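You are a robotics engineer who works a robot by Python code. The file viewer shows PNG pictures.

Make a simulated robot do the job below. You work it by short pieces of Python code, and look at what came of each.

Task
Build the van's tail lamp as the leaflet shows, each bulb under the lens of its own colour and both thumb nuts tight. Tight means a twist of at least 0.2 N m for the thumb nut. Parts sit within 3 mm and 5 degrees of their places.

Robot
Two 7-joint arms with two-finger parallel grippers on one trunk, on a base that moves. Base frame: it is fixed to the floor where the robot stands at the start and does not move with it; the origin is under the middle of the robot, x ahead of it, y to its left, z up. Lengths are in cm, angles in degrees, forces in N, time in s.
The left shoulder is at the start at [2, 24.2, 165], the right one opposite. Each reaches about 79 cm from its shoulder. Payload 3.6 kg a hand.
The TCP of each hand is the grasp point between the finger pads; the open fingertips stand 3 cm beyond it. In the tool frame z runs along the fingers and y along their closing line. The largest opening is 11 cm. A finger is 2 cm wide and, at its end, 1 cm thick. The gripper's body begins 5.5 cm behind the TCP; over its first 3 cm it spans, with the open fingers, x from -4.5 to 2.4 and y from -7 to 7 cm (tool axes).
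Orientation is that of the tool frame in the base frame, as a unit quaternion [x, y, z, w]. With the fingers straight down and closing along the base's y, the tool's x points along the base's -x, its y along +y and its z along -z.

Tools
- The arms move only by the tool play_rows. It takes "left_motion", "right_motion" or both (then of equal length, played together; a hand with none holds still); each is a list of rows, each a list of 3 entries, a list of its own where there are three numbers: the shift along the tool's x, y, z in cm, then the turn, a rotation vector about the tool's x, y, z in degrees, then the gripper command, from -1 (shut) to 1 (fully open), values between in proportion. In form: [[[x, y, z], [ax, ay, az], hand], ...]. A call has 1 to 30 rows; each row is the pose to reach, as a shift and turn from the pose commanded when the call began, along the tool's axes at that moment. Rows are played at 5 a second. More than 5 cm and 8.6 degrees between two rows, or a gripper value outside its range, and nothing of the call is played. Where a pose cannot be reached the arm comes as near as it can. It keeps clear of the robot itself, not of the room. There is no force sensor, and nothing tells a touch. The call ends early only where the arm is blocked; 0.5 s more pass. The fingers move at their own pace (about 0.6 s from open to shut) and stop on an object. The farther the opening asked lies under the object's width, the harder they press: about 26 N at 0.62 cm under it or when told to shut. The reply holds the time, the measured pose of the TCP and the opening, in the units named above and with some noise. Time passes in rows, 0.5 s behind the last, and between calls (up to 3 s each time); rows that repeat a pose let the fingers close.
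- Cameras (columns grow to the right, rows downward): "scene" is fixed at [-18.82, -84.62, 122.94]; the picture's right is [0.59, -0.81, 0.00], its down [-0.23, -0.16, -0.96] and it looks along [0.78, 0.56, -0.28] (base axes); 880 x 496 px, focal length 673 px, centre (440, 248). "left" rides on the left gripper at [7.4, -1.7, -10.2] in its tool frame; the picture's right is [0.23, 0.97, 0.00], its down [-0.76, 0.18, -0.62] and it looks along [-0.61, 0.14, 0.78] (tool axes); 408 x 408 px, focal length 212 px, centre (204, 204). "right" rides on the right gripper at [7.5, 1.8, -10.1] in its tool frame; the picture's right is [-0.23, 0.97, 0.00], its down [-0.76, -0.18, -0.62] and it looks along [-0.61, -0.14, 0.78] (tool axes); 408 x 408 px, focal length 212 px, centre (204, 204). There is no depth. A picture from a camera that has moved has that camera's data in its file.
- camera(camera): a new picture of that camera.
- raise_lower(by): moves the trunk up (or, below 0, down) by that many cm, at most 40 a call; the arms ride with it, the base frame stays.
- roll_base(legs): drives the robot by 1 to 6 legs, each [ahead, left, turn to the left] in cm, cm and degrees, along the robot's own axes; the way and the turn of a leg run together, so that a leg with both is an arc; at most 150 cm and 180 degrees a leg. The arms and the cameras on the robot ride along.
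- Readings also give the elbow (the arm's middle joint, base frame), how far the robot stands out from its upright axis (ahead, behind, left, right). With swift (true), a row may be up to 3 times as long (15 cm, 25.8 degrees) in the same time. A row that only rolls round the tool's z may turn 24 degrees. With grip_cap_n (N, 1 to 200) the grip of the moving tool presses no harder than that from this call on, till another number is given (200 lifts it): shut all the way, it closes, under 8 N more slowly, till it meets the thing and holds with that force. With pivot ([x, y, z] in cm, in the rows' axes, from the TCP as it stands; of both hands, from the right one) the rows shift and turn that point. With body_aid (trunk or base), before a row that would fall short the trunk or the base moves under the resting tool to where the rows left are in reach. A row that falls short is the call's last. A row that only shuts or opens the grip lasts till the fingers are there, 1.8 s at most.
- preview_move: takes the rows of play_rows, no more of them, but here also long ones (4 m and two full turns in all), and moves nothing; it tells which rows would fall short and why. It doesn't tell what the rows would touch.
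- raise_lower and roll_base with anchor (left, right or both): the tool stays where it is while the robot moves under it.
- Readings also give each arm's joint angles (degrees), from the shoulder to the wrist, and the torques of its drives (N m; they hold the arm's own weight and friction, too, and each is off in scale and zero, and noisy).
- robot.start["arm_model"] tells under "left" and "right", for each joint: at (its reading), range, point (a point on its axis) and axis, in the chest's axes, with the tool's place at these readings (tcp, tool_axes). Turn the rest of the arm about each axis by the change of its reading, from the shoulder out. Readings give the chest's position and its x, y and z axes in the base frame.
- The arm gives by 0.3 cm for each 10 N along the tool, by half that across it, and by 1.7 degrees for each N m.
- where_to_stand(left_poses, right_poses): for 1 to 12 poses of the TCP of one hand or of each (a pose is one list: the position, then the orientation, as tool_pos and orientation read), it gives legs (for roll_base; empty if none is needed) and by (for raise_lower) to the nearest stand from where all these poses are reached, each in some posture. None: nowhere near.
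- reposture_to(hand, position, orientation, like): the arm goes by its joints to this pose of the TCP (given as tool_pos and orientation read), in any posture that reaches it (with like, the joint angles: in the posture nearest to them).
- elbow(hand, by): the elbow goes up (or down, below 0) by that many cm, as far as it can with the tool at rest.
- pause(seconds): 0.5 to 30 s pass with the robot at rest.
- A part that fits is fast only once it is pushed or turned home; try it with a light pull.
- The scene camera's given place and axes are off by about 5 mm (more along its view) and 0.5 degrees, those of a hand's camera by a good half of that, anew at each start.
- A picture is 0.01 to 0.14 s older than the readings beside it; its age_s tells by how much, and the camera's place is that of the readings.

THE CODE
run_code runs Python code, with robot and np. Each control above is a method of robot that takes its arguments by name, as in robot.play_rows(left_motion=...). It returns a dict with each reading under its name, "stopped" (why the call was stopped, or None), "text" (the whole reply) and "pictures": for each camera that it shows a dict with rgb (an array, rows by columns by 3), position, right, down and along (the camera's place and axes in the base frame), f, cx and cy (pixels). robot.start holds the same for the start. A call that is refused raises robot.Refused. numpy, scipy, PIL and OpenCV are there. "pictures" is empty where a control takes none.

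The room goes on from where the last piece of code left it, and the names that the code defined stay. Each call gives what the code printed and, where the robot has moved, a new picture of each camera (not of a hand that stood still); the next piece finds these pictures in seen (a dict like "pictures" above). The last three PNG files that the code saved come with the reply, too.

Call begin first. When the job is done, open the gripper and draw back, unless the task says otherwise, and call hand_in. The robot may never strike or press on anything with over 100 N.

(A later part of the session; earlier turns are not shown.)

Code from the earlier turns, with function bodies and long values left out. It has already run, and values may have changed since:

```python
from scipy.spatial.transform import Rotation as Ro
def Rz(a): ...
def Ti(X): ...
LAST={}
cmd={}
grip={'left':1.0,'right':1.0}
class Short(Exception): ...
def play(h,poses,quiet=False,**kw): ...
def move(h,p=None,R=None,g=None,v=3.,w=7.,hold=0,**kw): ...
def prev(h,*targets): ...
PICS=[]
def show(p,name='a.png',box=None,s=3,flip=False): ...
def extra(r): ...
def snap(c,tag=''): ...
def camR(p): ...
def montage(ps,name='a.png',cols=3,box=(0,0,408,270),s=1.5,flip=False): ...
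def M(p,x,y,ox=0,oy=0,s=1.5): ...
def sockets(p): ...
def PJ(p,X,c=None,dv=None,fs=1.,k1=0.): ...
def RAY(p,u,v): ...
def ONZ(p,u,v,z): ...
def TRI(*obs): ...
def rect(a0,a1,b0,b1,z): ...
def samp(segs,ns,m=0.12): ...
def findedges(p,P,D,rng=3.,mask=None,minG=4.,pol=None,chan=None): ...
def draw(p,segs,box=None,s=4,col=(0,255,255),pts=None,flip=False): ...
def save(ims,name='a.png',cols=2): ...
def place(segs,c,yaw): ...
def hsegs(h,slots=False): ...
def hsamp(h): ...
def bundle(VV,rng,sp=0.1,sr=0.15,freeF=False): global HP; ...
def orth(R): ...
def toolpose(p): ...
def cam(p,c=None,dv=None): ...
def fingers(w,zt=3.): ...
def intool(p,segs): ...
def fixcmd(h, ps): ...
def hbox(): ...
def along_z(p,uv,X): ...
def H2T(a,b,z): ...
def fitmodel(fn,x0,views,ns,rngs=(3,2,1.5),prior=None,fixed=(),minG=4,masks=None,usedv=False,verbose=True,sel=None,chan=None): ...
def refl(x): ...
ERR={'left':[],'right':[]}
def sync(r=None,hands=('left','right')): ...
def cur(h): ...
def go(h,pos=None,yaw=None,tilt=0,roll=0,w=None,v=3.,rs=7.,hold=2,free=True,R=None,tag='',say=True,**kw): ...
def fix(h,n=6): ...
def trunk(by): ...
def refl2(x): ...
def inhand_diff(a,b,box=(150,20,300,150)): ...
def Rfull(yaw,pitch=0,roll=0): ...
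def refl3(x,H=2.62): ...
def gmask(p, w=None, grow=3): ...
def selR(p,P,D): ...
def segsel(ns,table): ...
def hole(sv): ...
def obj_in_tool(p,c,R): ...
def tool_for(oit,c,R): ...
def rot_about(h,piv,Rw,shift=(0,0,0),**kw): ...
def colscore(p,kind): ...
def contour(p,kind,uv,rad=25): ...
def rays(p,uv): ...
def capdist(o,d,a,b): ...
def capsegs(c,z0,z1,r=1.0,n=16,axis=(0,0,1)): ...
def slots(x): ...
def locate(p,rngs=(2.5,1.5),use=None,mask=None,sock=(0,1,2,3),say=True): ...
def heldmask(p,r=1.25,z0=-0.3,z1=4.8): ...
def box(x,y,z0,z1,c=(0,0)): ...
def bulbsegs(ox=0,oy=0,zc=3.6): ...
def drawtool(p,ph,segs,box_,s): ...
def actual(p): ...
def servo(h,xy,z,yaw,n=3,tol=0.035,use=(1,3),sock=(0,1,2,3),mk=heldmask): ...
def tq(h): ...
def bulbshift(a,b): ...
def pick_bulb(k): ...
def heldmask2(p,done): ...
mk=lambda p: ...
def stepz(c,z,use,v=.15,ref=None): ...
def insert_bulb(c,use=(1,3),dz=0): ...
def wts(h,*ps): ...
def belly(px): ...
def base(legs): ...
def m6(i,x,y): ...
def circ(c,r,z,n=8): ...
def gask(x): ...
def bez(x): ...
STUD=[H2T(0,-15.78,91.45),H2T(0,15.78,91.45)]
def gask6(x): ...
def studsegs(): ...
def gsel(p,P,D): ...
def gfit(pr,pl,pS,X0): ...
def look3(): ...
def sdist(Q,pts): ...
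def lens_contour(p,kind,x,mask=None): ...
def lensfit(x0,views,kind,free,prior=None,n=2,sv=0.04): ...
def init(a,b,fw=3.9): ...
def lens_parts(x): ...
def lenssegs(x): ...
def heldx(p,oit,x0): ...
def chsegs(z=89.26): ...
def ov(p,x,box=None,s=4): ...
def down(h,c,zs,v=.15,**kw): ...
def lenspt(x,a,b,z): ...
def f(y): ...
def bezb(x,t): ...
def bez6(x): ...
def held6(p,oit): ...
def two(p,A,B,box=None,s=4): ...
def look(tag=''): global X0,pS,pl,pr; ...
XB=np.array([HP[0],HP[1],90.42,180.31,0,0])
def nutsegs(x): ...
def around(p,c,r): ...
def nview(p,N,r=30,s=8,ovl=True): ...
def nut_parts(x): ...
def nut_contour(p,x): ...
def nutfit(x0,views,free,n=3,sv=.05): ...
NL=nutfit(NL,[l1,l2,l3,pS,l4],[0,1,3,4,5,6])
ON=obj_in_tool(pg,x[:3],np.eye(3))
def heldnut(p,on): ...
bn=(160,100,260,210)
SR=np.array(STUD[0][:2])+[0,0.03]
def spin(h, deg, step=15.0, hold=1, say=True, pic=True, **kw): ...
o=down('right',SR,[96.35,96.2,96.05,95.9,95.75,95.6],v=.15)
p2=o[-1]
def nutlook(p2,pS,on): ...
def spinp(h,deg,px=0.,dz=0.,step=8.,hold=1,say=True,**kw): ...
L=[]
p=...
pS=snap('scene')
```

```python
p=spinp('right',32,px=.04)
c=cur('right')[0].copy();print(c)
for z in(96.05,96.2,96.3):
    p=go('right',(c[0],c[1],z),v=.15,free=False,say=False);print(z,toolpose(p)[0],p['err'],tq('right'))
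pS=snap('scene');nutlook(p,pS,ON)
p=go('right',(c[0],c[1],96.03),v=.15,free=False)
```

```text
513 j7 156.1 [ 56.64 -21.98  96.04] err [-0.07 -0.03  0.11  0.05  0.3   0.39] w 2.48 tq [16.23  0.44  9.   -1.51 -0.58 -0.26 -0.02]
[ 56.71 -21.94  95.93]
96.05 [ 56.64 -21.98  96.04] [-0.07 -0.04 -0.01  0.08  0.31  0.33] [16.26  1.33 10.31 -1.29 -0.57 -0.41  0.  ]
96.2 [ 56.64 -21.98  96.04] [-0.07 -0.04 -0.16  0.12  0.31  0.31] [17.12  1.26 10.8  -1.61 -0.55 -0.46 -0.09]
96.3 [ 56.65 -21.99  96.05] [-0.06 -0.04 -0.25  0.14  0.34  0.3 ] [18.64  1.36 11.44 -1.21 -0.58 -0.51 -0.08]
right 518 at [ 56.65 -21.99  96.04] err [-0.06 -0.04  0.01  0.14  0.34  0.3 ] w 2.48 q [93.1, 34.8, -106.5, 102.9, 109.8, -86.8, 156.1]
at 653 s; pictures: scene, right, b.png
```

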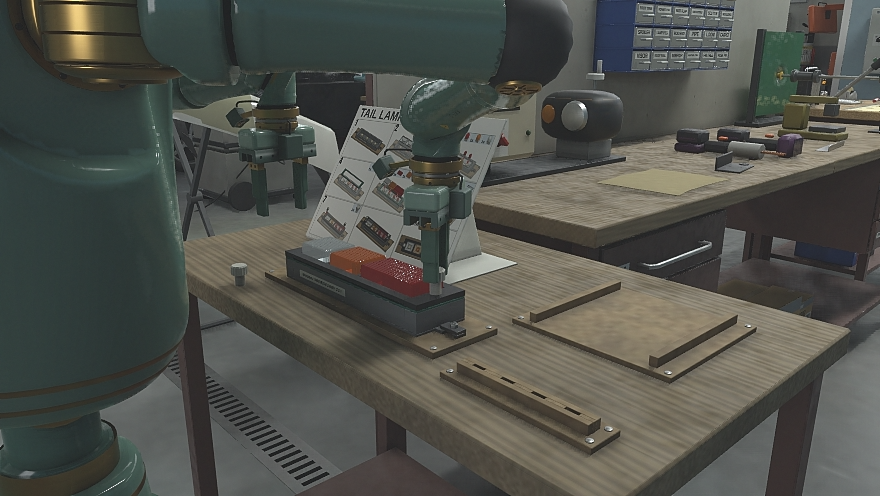

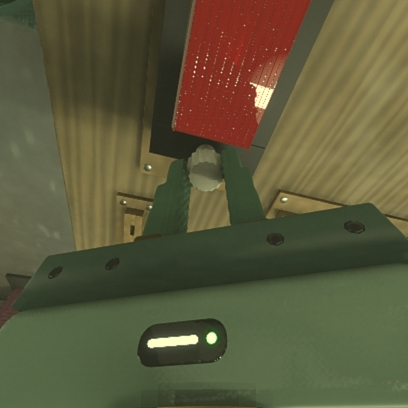

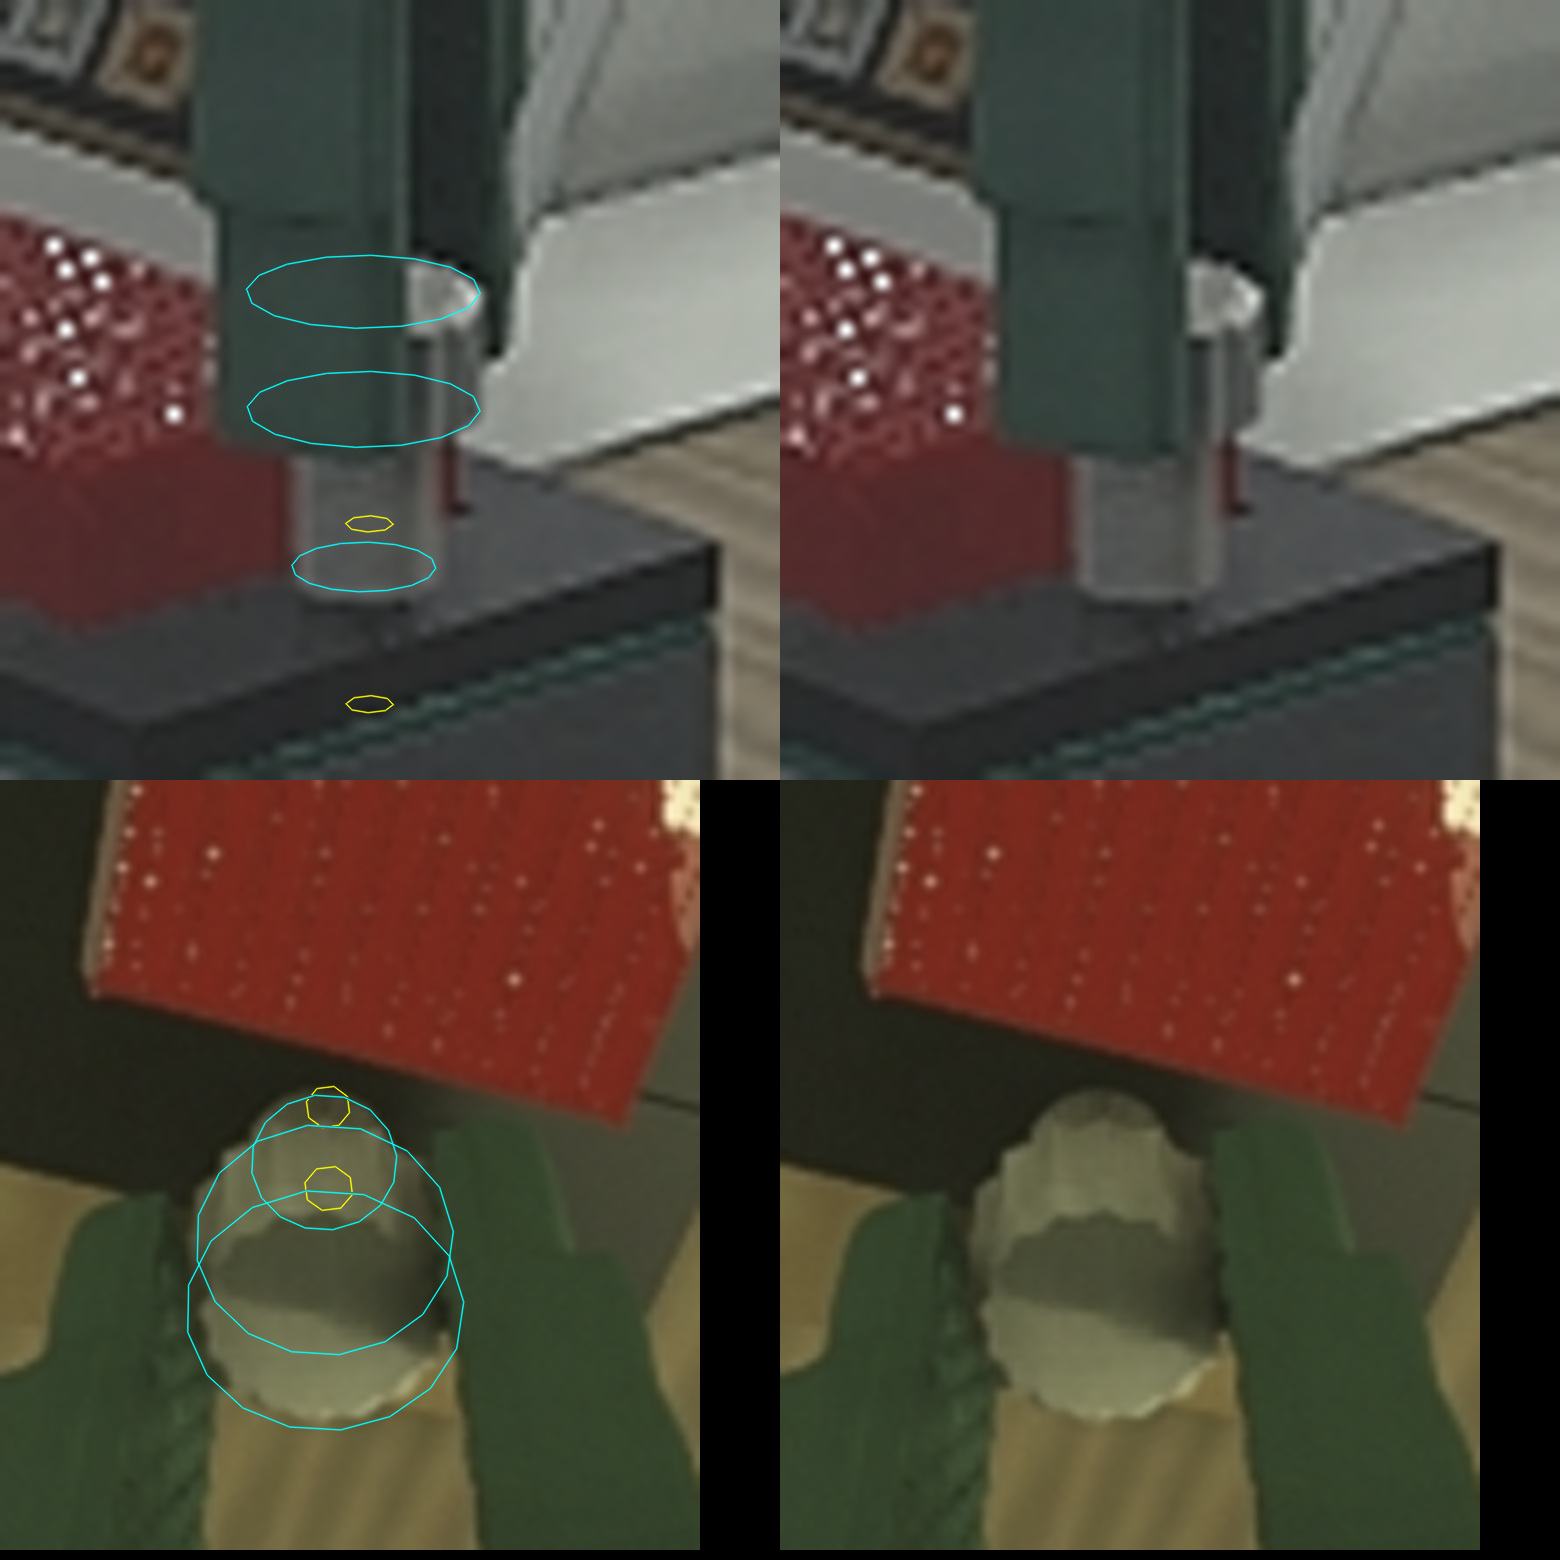

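```python
def regrip(h,c,z,back,cap):
    go(h,w=3.9,hold=2,free=False,say=False)
    go(h,(c[0],c[1],z),v=.3,hold=0,free=False,say=False)
    left=back
    while left>1e-6:
        d=min(left,160);p=spin(h,-d,step=20,say=False);left-=d
    print('open',p['i'],'j7 %.1f'%p['q'][6],p['err'],tq(h));regrip.open=p
    go(h,w=3.1,hold=0,free=False,say=False)
    p=go(h,w=0,hold=4,free=False,say=False,grip_cap_n=cap);print('shut',p['i'],p['err'],p['w'],tq(h));return p
def stroke(h,total,seg=50,pitch=.1,lim=.12,t0=-.04):
    left=total
    while left>1e-6:
        d=min(seg,left);p=spinp(h,d,dz=-pitch*d/360);left-=d
        if abs(p['tq'][6]-t0)>lim: print('twist rising');return p,True
    return p,False
CR=np.array([56.65,-21.95])
OP=[]
for k in range(2):
    regrip('right',CR,95.85,310,11);OP.append(regrip.open)
    p,hit=stroke('right',310,seg=62)
    if hit: break
pS=snap('scene');nutlook(p,pS,ON)
```

```text
open 522 j7 -145.7 [ 0.07 -0.07  0.04 -0.2  -0.01  0.17] [14.38  0.31  9.08  2.62 -0.01  0.02 -0.03]
shut 524 [-0.   -0.04  0.09 -0.15  0.22 -0.02] 2.52 [14.56  0.43  9.13  2.1  -0.25 -0.03 -0.02]
525 j7 -85.5 [ 56.63 -22.03  95.87] err [-0.02 -0.08  0.04  0.1  -0.03  0.27] w 2.52 tq [14.55  2.16  8.37  1.67 -0.17 -0.25  0.02]
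526 j7 -25.0 [ 56.62 -21.96  95.85] err [-0.03 -0.01  0.04  0.01 -0.04  0.08] w 2.52 tq [14.26  1.52  7.8   1.34  0.01 -0.35 -0.04]
527 j7 35.6 [ 56.64 -21.98  95.82] err [-0.01 -0.03  0.03  0.17  0.13  0.05] w 2.52 tq [14.43  1.37  8.58  0.61 -0.13 -0.27 -0.04]
528 j7 96.3 [ 56.66 -22.02  95.84] err [ 0.01 -0.07  0.06  0.11 -0.04 -0.04] w 2.52 tq [15.32  1.1   7.99  0.31 -0.02 -0.46 -0.01]
529 j7 156.7 [ 56.66 -21.98  95.81] err [ 0.01 -0.03  0.05  0.04 -0.13 -0.01] w 2.52 tq [14.57  0.4   7.29  0.03  0.05 -0.24 -0.03]
open 533 j7 -146.1 [ 0.03 -0.06 -0.03 -0.11  0.33  0.37] [14.19 -0.03  9.49  2.1  -0.05 -0.02 -0.07]
shut 535 [ 0.01 -0.04 -0.02  0.04  0.26 -0.11] 2.45 [15.92  0.75 10.59  2.28 -0.31 -0.04 -0.03]
536 j7 -85.5 [ 56.53 -21.95  95.89] err [-0.12  0.    0.06 -0.03  0.16  0.02] w 2.45 tq [15.32  1.87  8.69  0.52 -0.45 -0.52 -0.03]
537 j7 -25.0 [ 56.54 -21.86  95.83] err [-0.11  0.09  0.02  0.04 -0.15  0.15] w 2.45 tq [15.46  1.69  9.81  1.25 -0.1  -0.27  0.02]
538 j7 35.8 [ 56.63 -21.89  95.84] err [-0.02  0.06  0.04  0.14 -0.04  0.14] w 2.45 tq [14.82  1.83  8.04  1.07 -0.31 -0.27 -0.02]
539 j7 96.1 [ 56.69 -21.93  95.77] err [ 0.04  0.02 -0.01 -0.01 -0.01  0.22] w 2.45 tq [14.79  1.41  7.8   0.79 -0.05 -0.29 -0.03]
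540 j7 156.6 [ 56.64 -21.94  95.75] err [-0.01  0.01 -0.01  0.16 -0.16  0.15] w 2.45 tq [15.13  0.2   8.56  0.27 -0.27 -0.06 -0.01]
at 688 s; pictures: scene, b.png
```

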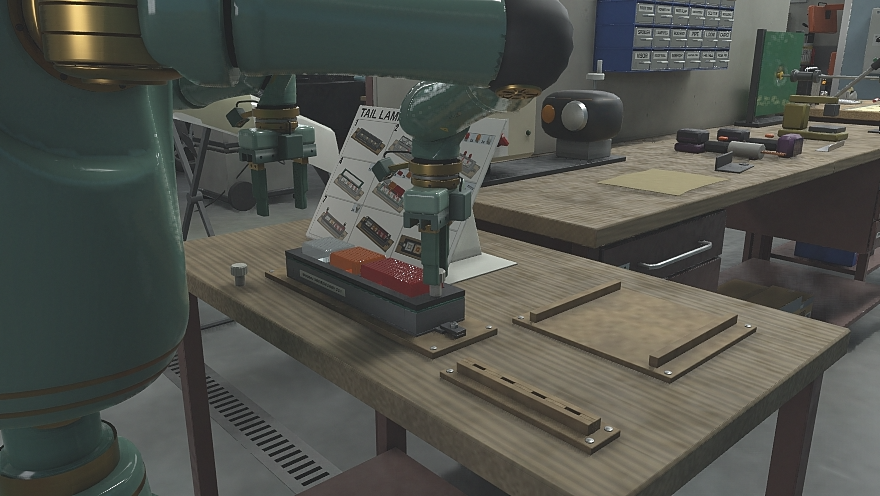

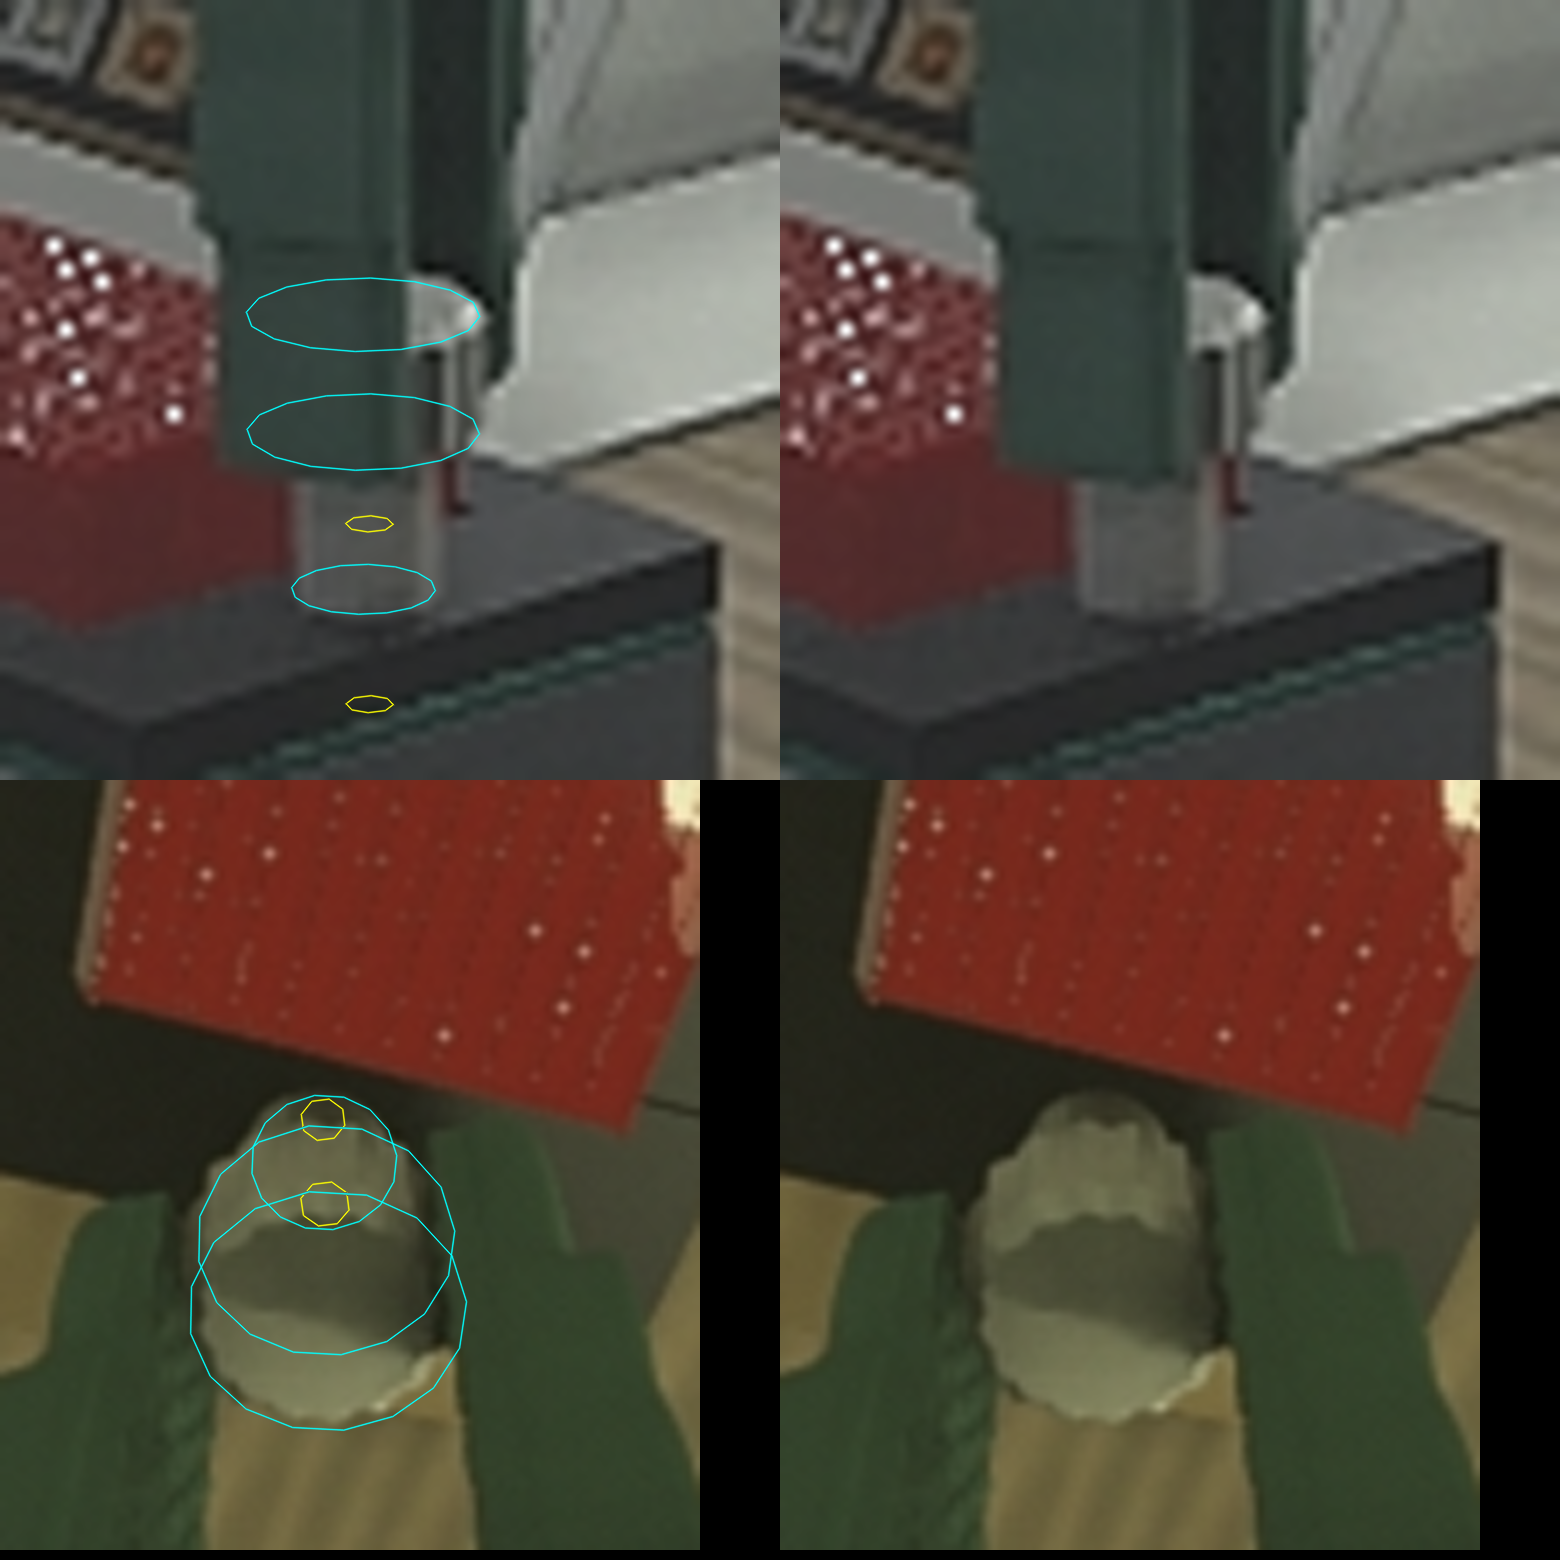

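```python
CR=np.array([56.63,-21.93])
for k in range(3):
    regrip('right',CR,95.75,310,11);OP.append(regrip.open)
    p,hit=stroke('right',310,seg=31,t0=-.03,lim=.1)
    if hit: break
pS=snap('scene');nutlook(p,pS,ON)
```

```text
open 545 j7 -146.3 [-0.   -0.03  0.02 -0.09  0.01  0.36] [15.2   1.27  8.92  2.74 -0.02 -0.04 -0.04]
shut 547 [-0.08 -0.09  0.05 -0.08  0.28  0.35] 2.51 [15.75  0.64 10.47  2.24 -0.31 -0.08 -0.03]
548 j7 -115.7 [ 56.48 -22.04  95.77] err [-0.15 -0.11  0.03 -0.03  0.28  0.24] w 2.51 tq [16.12  1.31 10.4   2.11 -0.32 -0.11  0.02]
549 j7 -85.5 [ 56.59 -21.97  95.75] err [-0.04 -0.04  0.02 -0.02  0.2   0.19] w 2.51 tq [15.84  1.86  9.96  0.67 -0.7  -0.22 -0.06]
550 j7 -55.4 [ 56.6  -21.94  95.66] err [-0.03 -0.01 -0.07  0.02  0.23  0.2 ] w 2.5 tq [15.83  1.57 10.28  0.18 -0.61 -0.3  -0.01]
551 j7 -24.5 [ 56.56 -21.92  95.62] err [-0.07  0.01 -0.09 -0.13 -0.15  0.05] w 2.5 tq [14.86  1.51  8.27  1.1  -0.1  -0.32  0.  ]
552 j7 5.8 [ 56.62 -21.86  95.65] err [-0.01  0.07 -0.06 -0.05 -0.11 -0.13] w 2.5 tq [14.81  1.33  8.08  0.71  0.01 -0.34  0.04]
553 j7 35.7 [ 56.68 -21.92  95.71] err [ 0.05  0.01  0.01  0.1  -0.11  0.12] w 2.5 tq [15.25  1.98  8.78  0.53 -0.18 -0.26 -0.04]
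554 j7 66.1 [ 56.68 -21.92  95.64] err [ 0.05  0.01 -0.05 -0.14  0.04  0.07] w 2.5 tq [14.22  1.1   9.6   1.45  0.21 -0.18 -0.03]
555 j7 96.0 [ 56.68 -21.98  95.65] err [ 0.05 -0.05 -0.03 -0.02 -0.05  0.21] w 2.5 tq [15.76  0.95  8.79  0.61 -0.11 -0.42  0.01]
556 j7 126.3 [ 56.67 -21.95  95.64] err [ 0.04 -0.02 -0.03 -0.11 -0.06  0.22] w 2.5 tq [14.81  0.91  7.88  0.77 -0.02 -0.19 -0.02]
557 j7 156.8 [ 56.7  -21.99  95.68] err [ 0.07 -0.06  0.01 -0.11 -0.11 -0.01] w 2.49 tq [14.36  0.74  7.37  0.43  0.02 -0.22  0.  ]
open 561 j7 -146.1 [-0.05 -0.01 -0.02 -0.02  0.08  0.21] [13.63  1.09  9.34  2.68 -0.09  0.01 -0.03]
shut 563 [-0.07 -0.02  0.06  0.11  0.21  0.22] 2.5 [14.48  0.81  9.    2.26 -0.24 -0.07 -0.09]
564 j7 -115.5 [ 56.56 -21.94  95.8 ] err [-0.07 -0.01  0.06 -0.17  0.12 -0.15] w 2.5 tq [15.33  0.82  9.28  1.82 -0.33 -0.04 -0.01]
565 j7 -85.5 [ 56.59 -21.94  95.73] err [-0.04 -0.01  0.    0.    0.05  0.04] w 2.5 tq [15.18  1.02  9.01  1.6  -0.3  -0.11  0.03]
566 j7 -55.3 [ 56.53 -21.91  95.77] err [-0.1   0.02  0.04  0.09  0.11  0.06] w 2.5 tq [14.98  0.79  9.16  1.46 -0.23  0.01 -0.02]
567 j7 -25.0 [ 56.52 -21.87  95.83] err [-0.11  0.06  0.11  0.24 -0.06  0.19] w 2.5 tq [14.53  2.19  8.09  1.19 -0.03 -0.33  0.  ]
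568 j7 5.3 [ 56.6  -21.87  95.78] err [-0.03  0.06  0.07  0.13  0.16  0.18] w 2.5 tq [14.46  0.85  7.97  0.95 -0.06 -0.39  0.07]
569 j7 36.0 [ 56.58 -21.98  95.71] err [-0.05 -0.05  0.01  0.05 -0.1  -0.17] w 2.43 tq [14.36  0.68  9.36  1.15 -0.27 -0.03 -0.1 ]
570 j7 65.7 [ 56.58 -21.91  95.67] err [-0.05  0.02 -0.02 -0.06  0.21  0.28] w 2.47 tq [16.92  0.09 10.26  0.21 -0.22 -0.14  0.07]
571 j7 96.2 [ 56.68 -22.    95.68] err [ 0.05 -0.07 -0.   -0.18  0.1   0.19] w 2.47 tq [15.04  0.88  9.17  0.69 -0.14  0.04  0.08]
twist rising
at 725 s; pictures: scene, right, b.png
```

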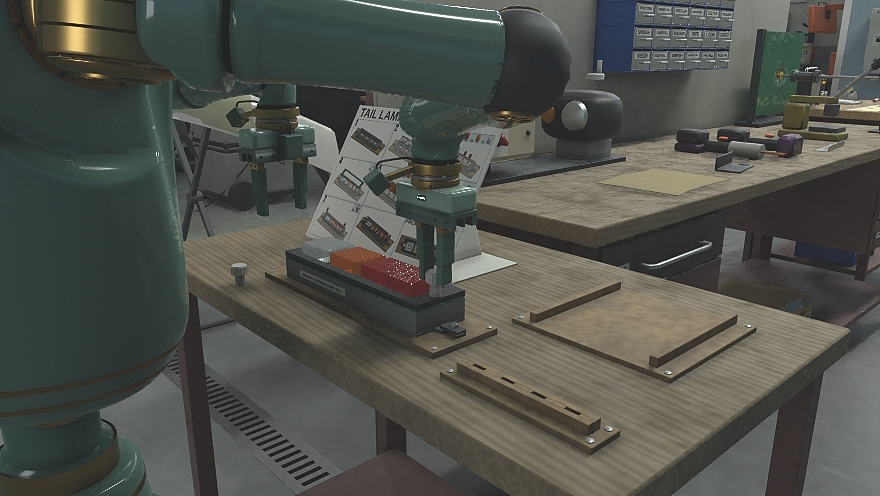

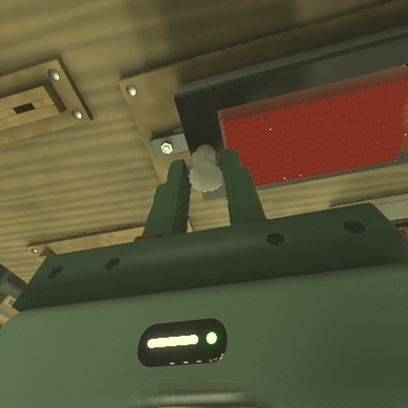

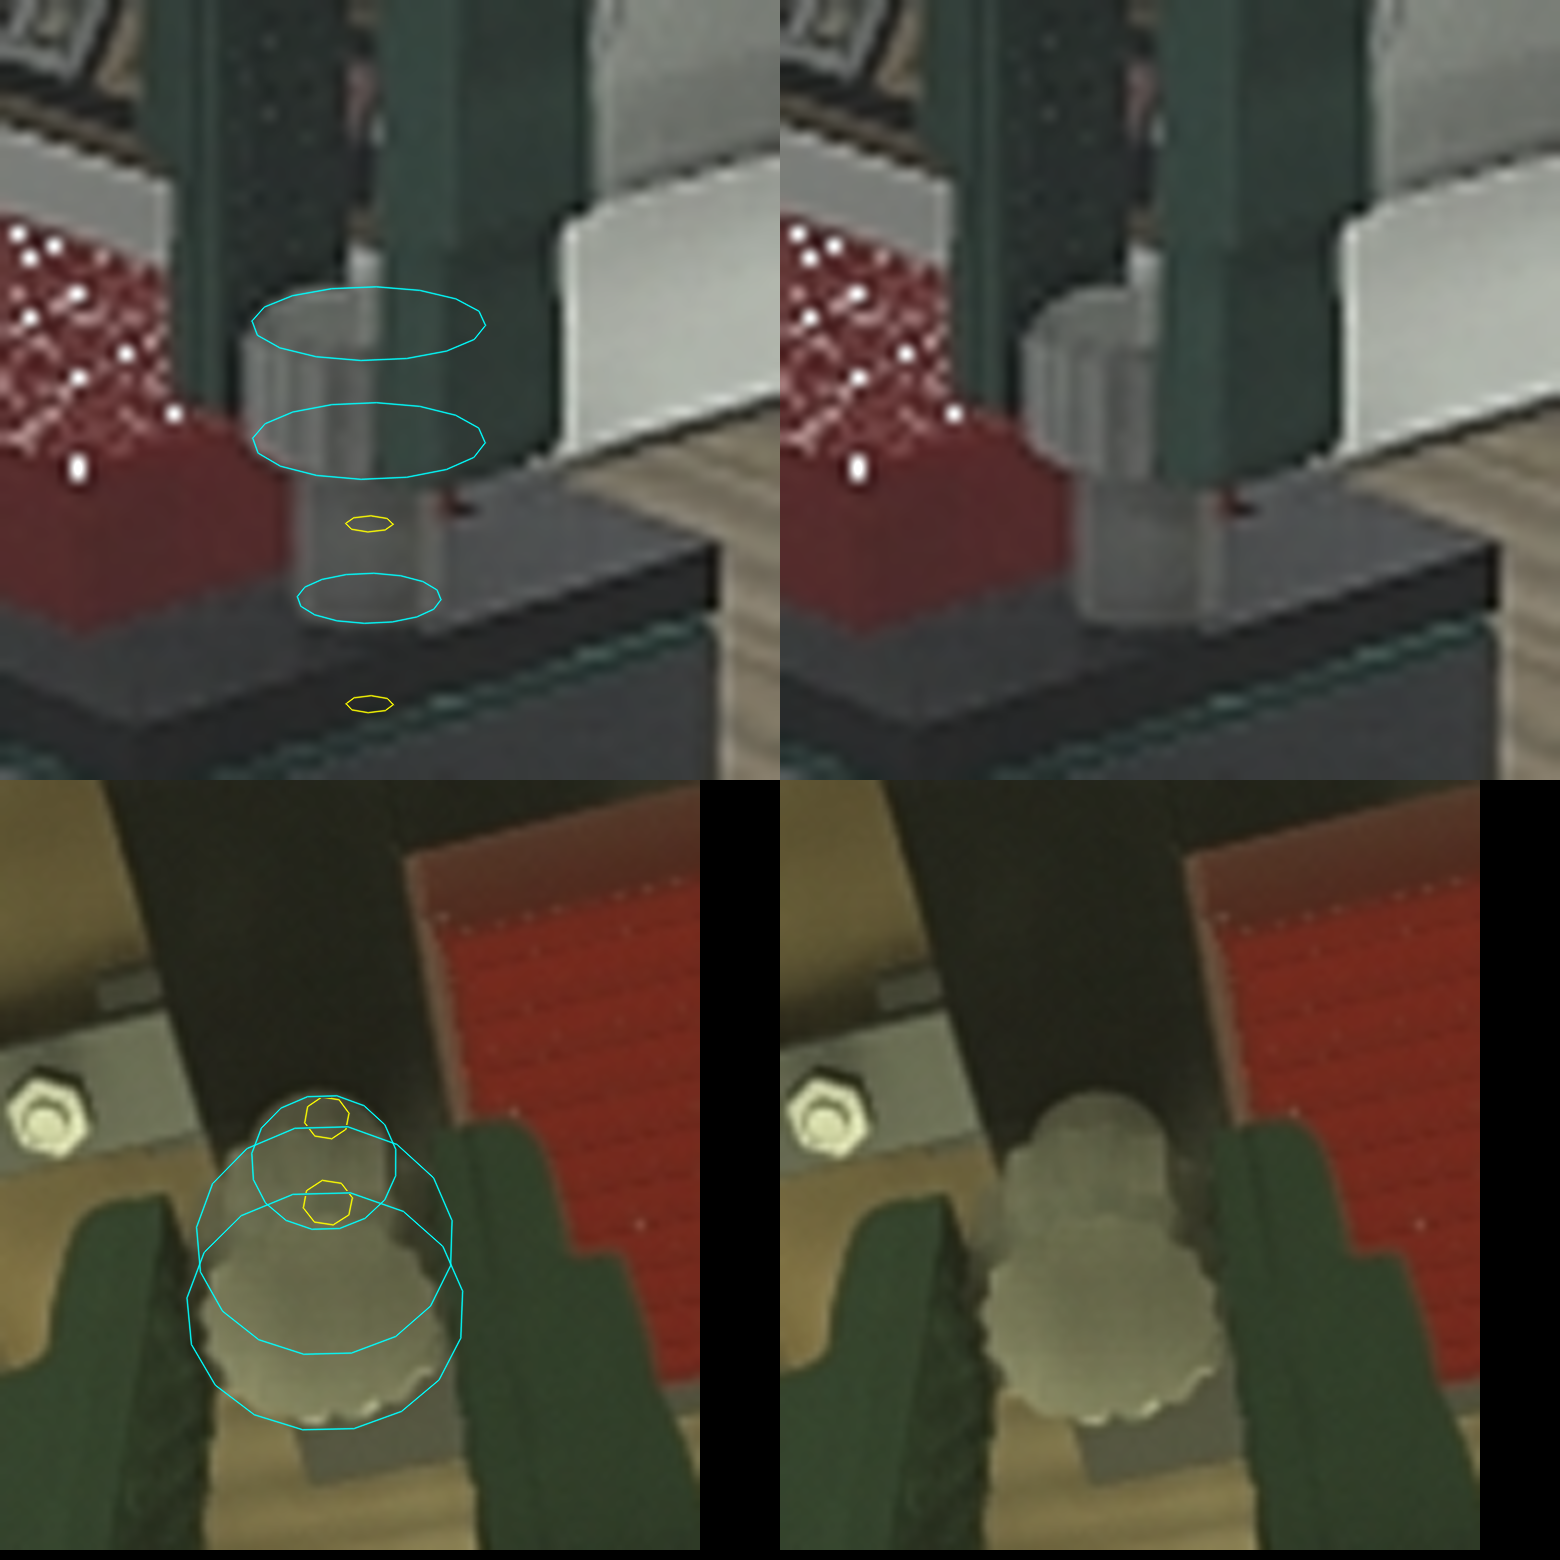

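```python
save([draw(PICS[i],[],box=(180,138,232,198),s=8) for i in range(564,572)],'c.png',4)
go('right',w=4.2,hold=2,free=False)
go('right',(CR[0],CR[1],99),v=1)
ERR['left'].clear()
p=go('left',(NL[0],NL[1],96),-90,0,w=4.4);print(Ti(LAST['left_elbow']))
p=go('left',(NL[0],NL[1],92),-90,0,v=1)
p=go('left',(NL[0],NL[1],91),-90,0,v=.5)
fix('left',2)
pa=go('left',(NL[0],NL[1],90.16),-90,0,v=.4)
x=nutfit(NL,[pa],[0,1],sv=.001);print('nut in tool',obj_in_tool(pa,x[:3],np.eye(3))[0])
save([nview(pa,x,45,8),nview(pa,x,45,8,False)],'a.png',2)
```

```text
right 573 at [ 56.68 -22.03  95.67] err [ 0.05 -0.1  -0.01 -0.12  0.09  0.19] w 4.19 q [87.2, 35.8, -99.7, 102.8, 107.9, -92.8, 96.1]
right 574 at [ 56.74 -22.04  99.03] err [ 0.11 -0.11  0.03 -0.2   0.07  0.23] w 4.19 q [91.4, 36.4, -99.1, 104.6, 113.0, -95.7, 97.6]
left 575 at [45.44 14.69 96.12] err [ 0.03 -0.01  0.12 -0.01 -0.06  0.06] w 4.4 q [59.0, 55.4, -72.1, 131.2, 104.5, -114.4, 19.7]
[ 33.73  41.4  114.64]
left 576 at [45.48 14.59 92.  ] err [ 0.08 -0.11  0.    0.16  0.    0.1 ] w 4.4 q [53.2, 53.8, -72.8, 127.3, 95.7, -109.8, 15.2]
left 577 at [45.46 14.49 91.02] err [ 0.05 -0.21  0.02 -0.01 -0.06  0.04] w 4.4 q [50.8, 53.2, -71.7, 126.4, 93.9, -109.6, 14.3]
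fix left [ 0.06 -0.16  0.01  0.08 -0.03  0.07]
left 578 at [45.43 14.66 90.2 ] err [ 0.02 -0.04  0.04  0.13 -0.06  0.09] w 4.4 q [49.5, 53.3, -71.7, 125.7, 91.9, -108.2, 13.0]
nut [45.46 14.68 85.06  3.3   1.4   1.32  0.82] [[0. 0. 0.]]
nut in tool [0.01 0.03 5.14]
at 733 s; pictures: scene, right, left, c.png, a.png
```

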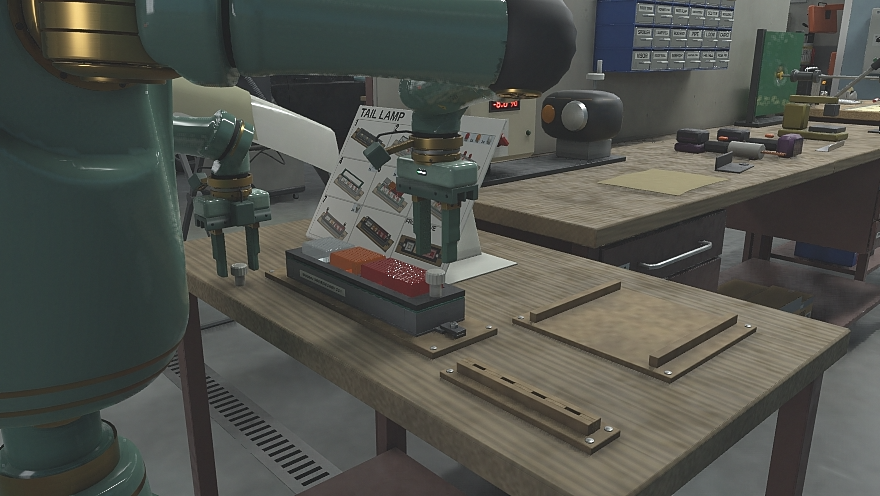

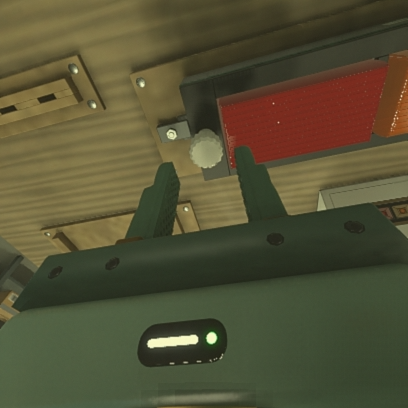

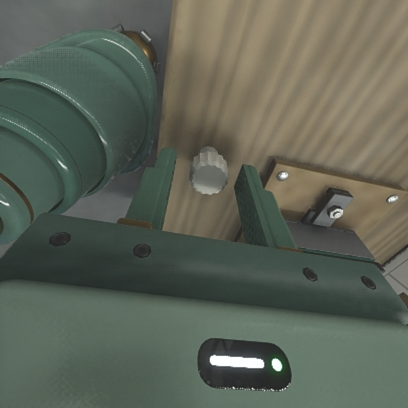

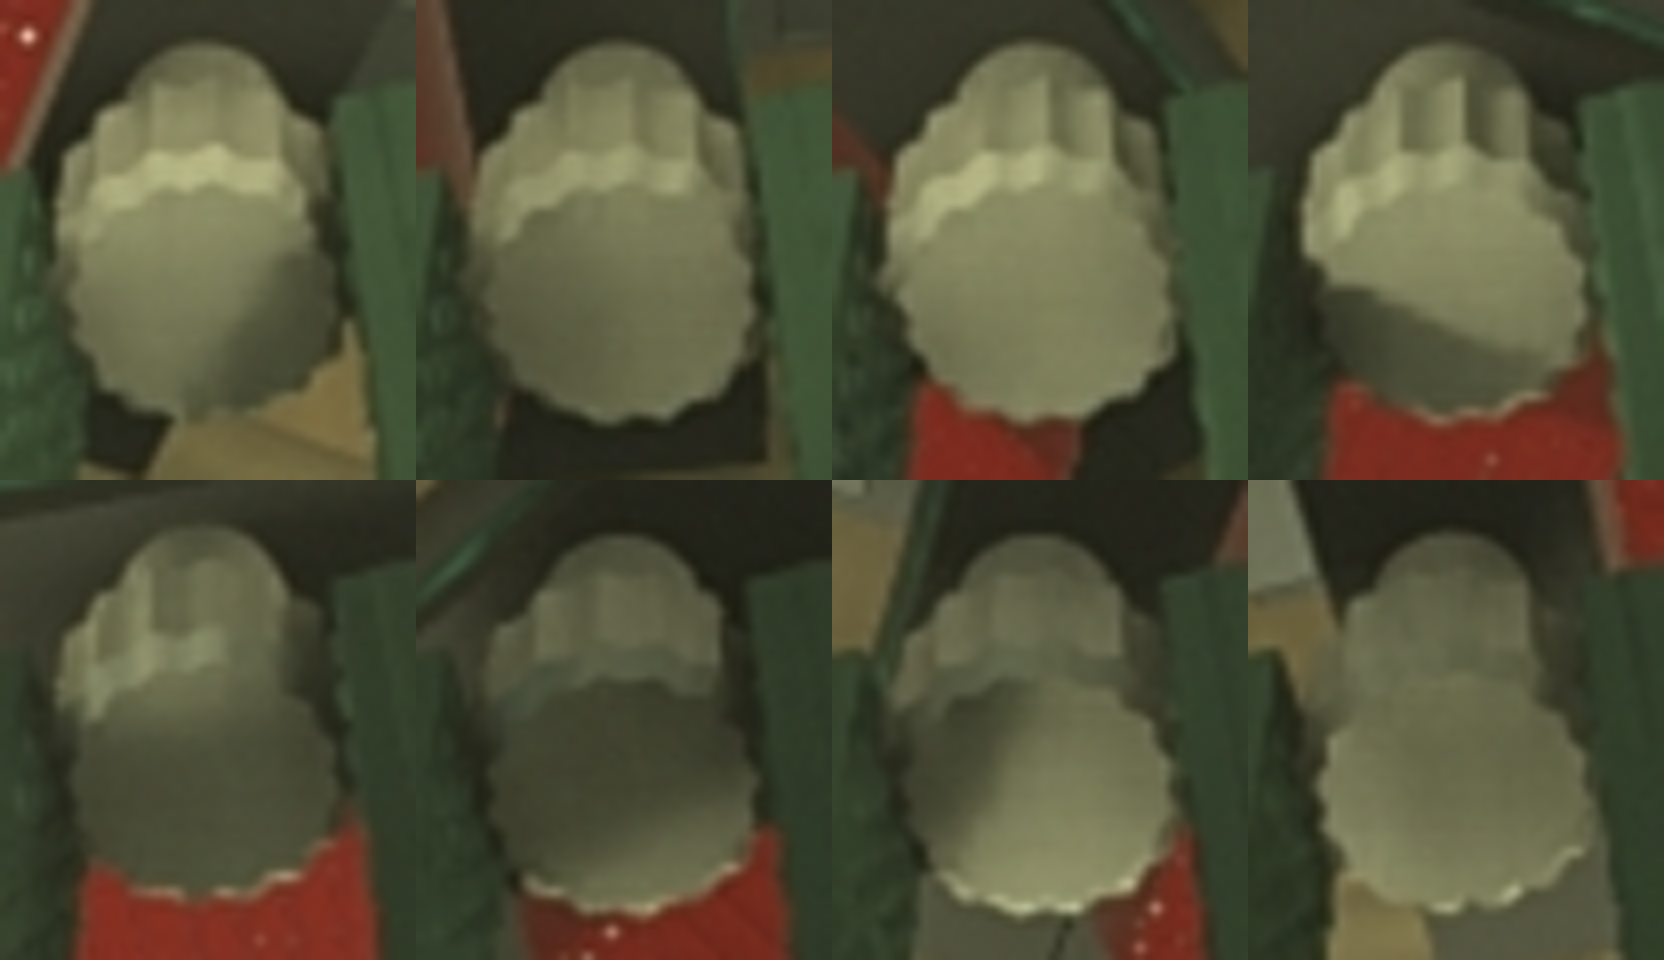

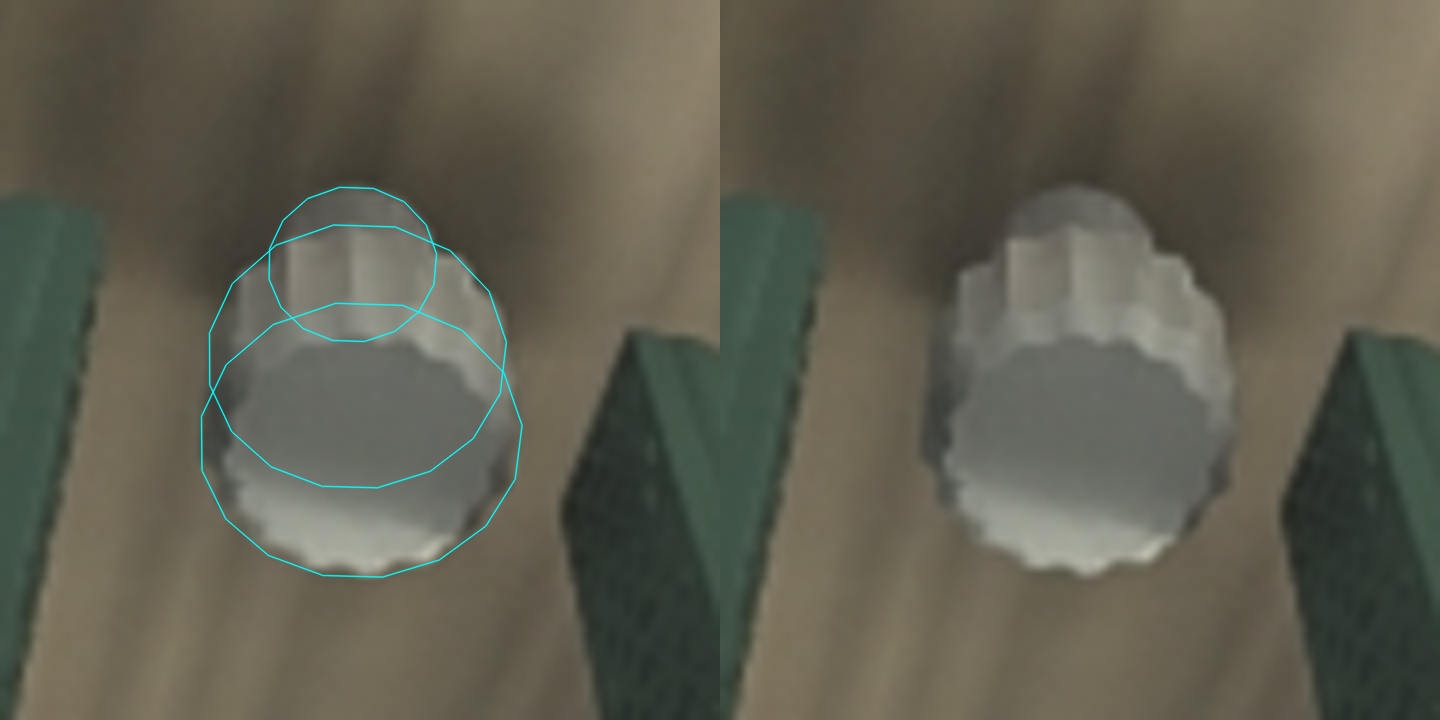

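```python
p=go('left',w=3.2,hold=1)
pg=go('left',w=0,hold=4,free=False,grip_cap_n=18);print(tq('left'))
pm=go('left',(NL[0],NL[1],90.7),v=.3,free=False)
pu=go('left',(NL[0],NL[1],99),v=1.5,free=False)
x=nutfit(NL,[pg],[0,1],sv=.001);ONL=obj_in_tool(pg,x[:3],np.eye(3));print('nut in tool',ONL[0])
x=nutfit(heldnut(pu,ONL),[pu],[0,1],sv=.001);print('nut in tool',obj_in_tool(pu,x[:3],np.eye(3))[0])
ERR['left'].clear()
p0=go('left',(STUD[1][0],STUD[1][1],100),-90,0,v=2)
p1=go('left',(STUD[1][0],STUD[1][1],99),-90,0,v=.5)
p2=go('left',(STUD[1][0],STUD[1][1],97.3),-90,0,v=.7)
print(Ti(LAST['left_elbow']))
pS=snap('scene')
bn=(160,100,260,210)
save([nview(pu,heldnut(pu,ONL),45,7)]+[two(q,studsegs()+bez6(XB),nutsegs(heldnut(q,ONL)),box=bn,s=7) for q in(p0,p1,p2)],'a.png',2)
save([two(pS,studsegs(),nutsegs(heldnut(p2,ONL)),box=(280,205,345,270),s=12),draw(pS,[],box=(280,205,345,270),s=12)],'b.png',2)
```

```text
left 579 at [45.5  14.74 90.24] err [ 0.1   0.04  0.08  0.02 -0.08  0.07] w 3.18 q [49.6, 53.3, -71.7, 125.6, 92.1, -108.3, 12.9]
left 580 at [45.53 14.7  90.2 ] err [ 0.12  0.    0.04 -0.01 -0.06  0.08] w 2.46 q [49.6, 53.2, -71.7, 125.4, 92.1, -108.2, 12.9]
[ 8.18  2.68  5.62  2.68 -0.08 -0.21 -0.01]
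left 581 at [45.49 14.68 90.81] err [ 0.08 -0.02  0.11 -0.03  0.05  0.09] w 2.46 q [50.3, 53.5, -71.7, 126.1, 93.2, -108.9, 13.6]
left 582 at [45.45 14.73 99.1 ] err [0.04 0.03 0.1  0.13 0.03 0.04] w 2.46 q [64.1, 56.1, -71.5, 133.1, 111.8, -117.8, 23.1]
nut [45.42 14.72 85.06  3.3   1.4   1.32  0.82] [[ 0.  0. -0.]]
nut in tool [ 0.02 -0.11  5.14]
nut [45.34 14.73 93.96  3.3   1.4   1.32  0.82] [[0. 0. 0.]]
nut in tool [-0.02 -0.11  5.14]
left 583 at [ 56.56   9.6  100.05] err [ 0.05  0.01  0.05  0.04 -0.06  0.17] w 2.46 q [71.0, 37.9, -70.9, 106.6, 114.8, -122.2, 16.5]
left 584 at [56.55  9.56 98.94] err [ 0.04 -0.03 -0.06  0.06  0.02  0.09] w 2.46 q [69.5, 37.6, -70.8, 106.0, 112.8, -121.3, 15.4]
left 585 at [56.63  9.57 97.32] err [ 0.12 -0.01  0.02 -0.02 -0.07  0.12] w 2.46 q [67.1, 37.3, -70.6, 105.1, 109.6, -119.6, 13.5]
[ 40.82  33.87 114.03]
at 742 s; pictures: scene, left, a.png, b.png
```

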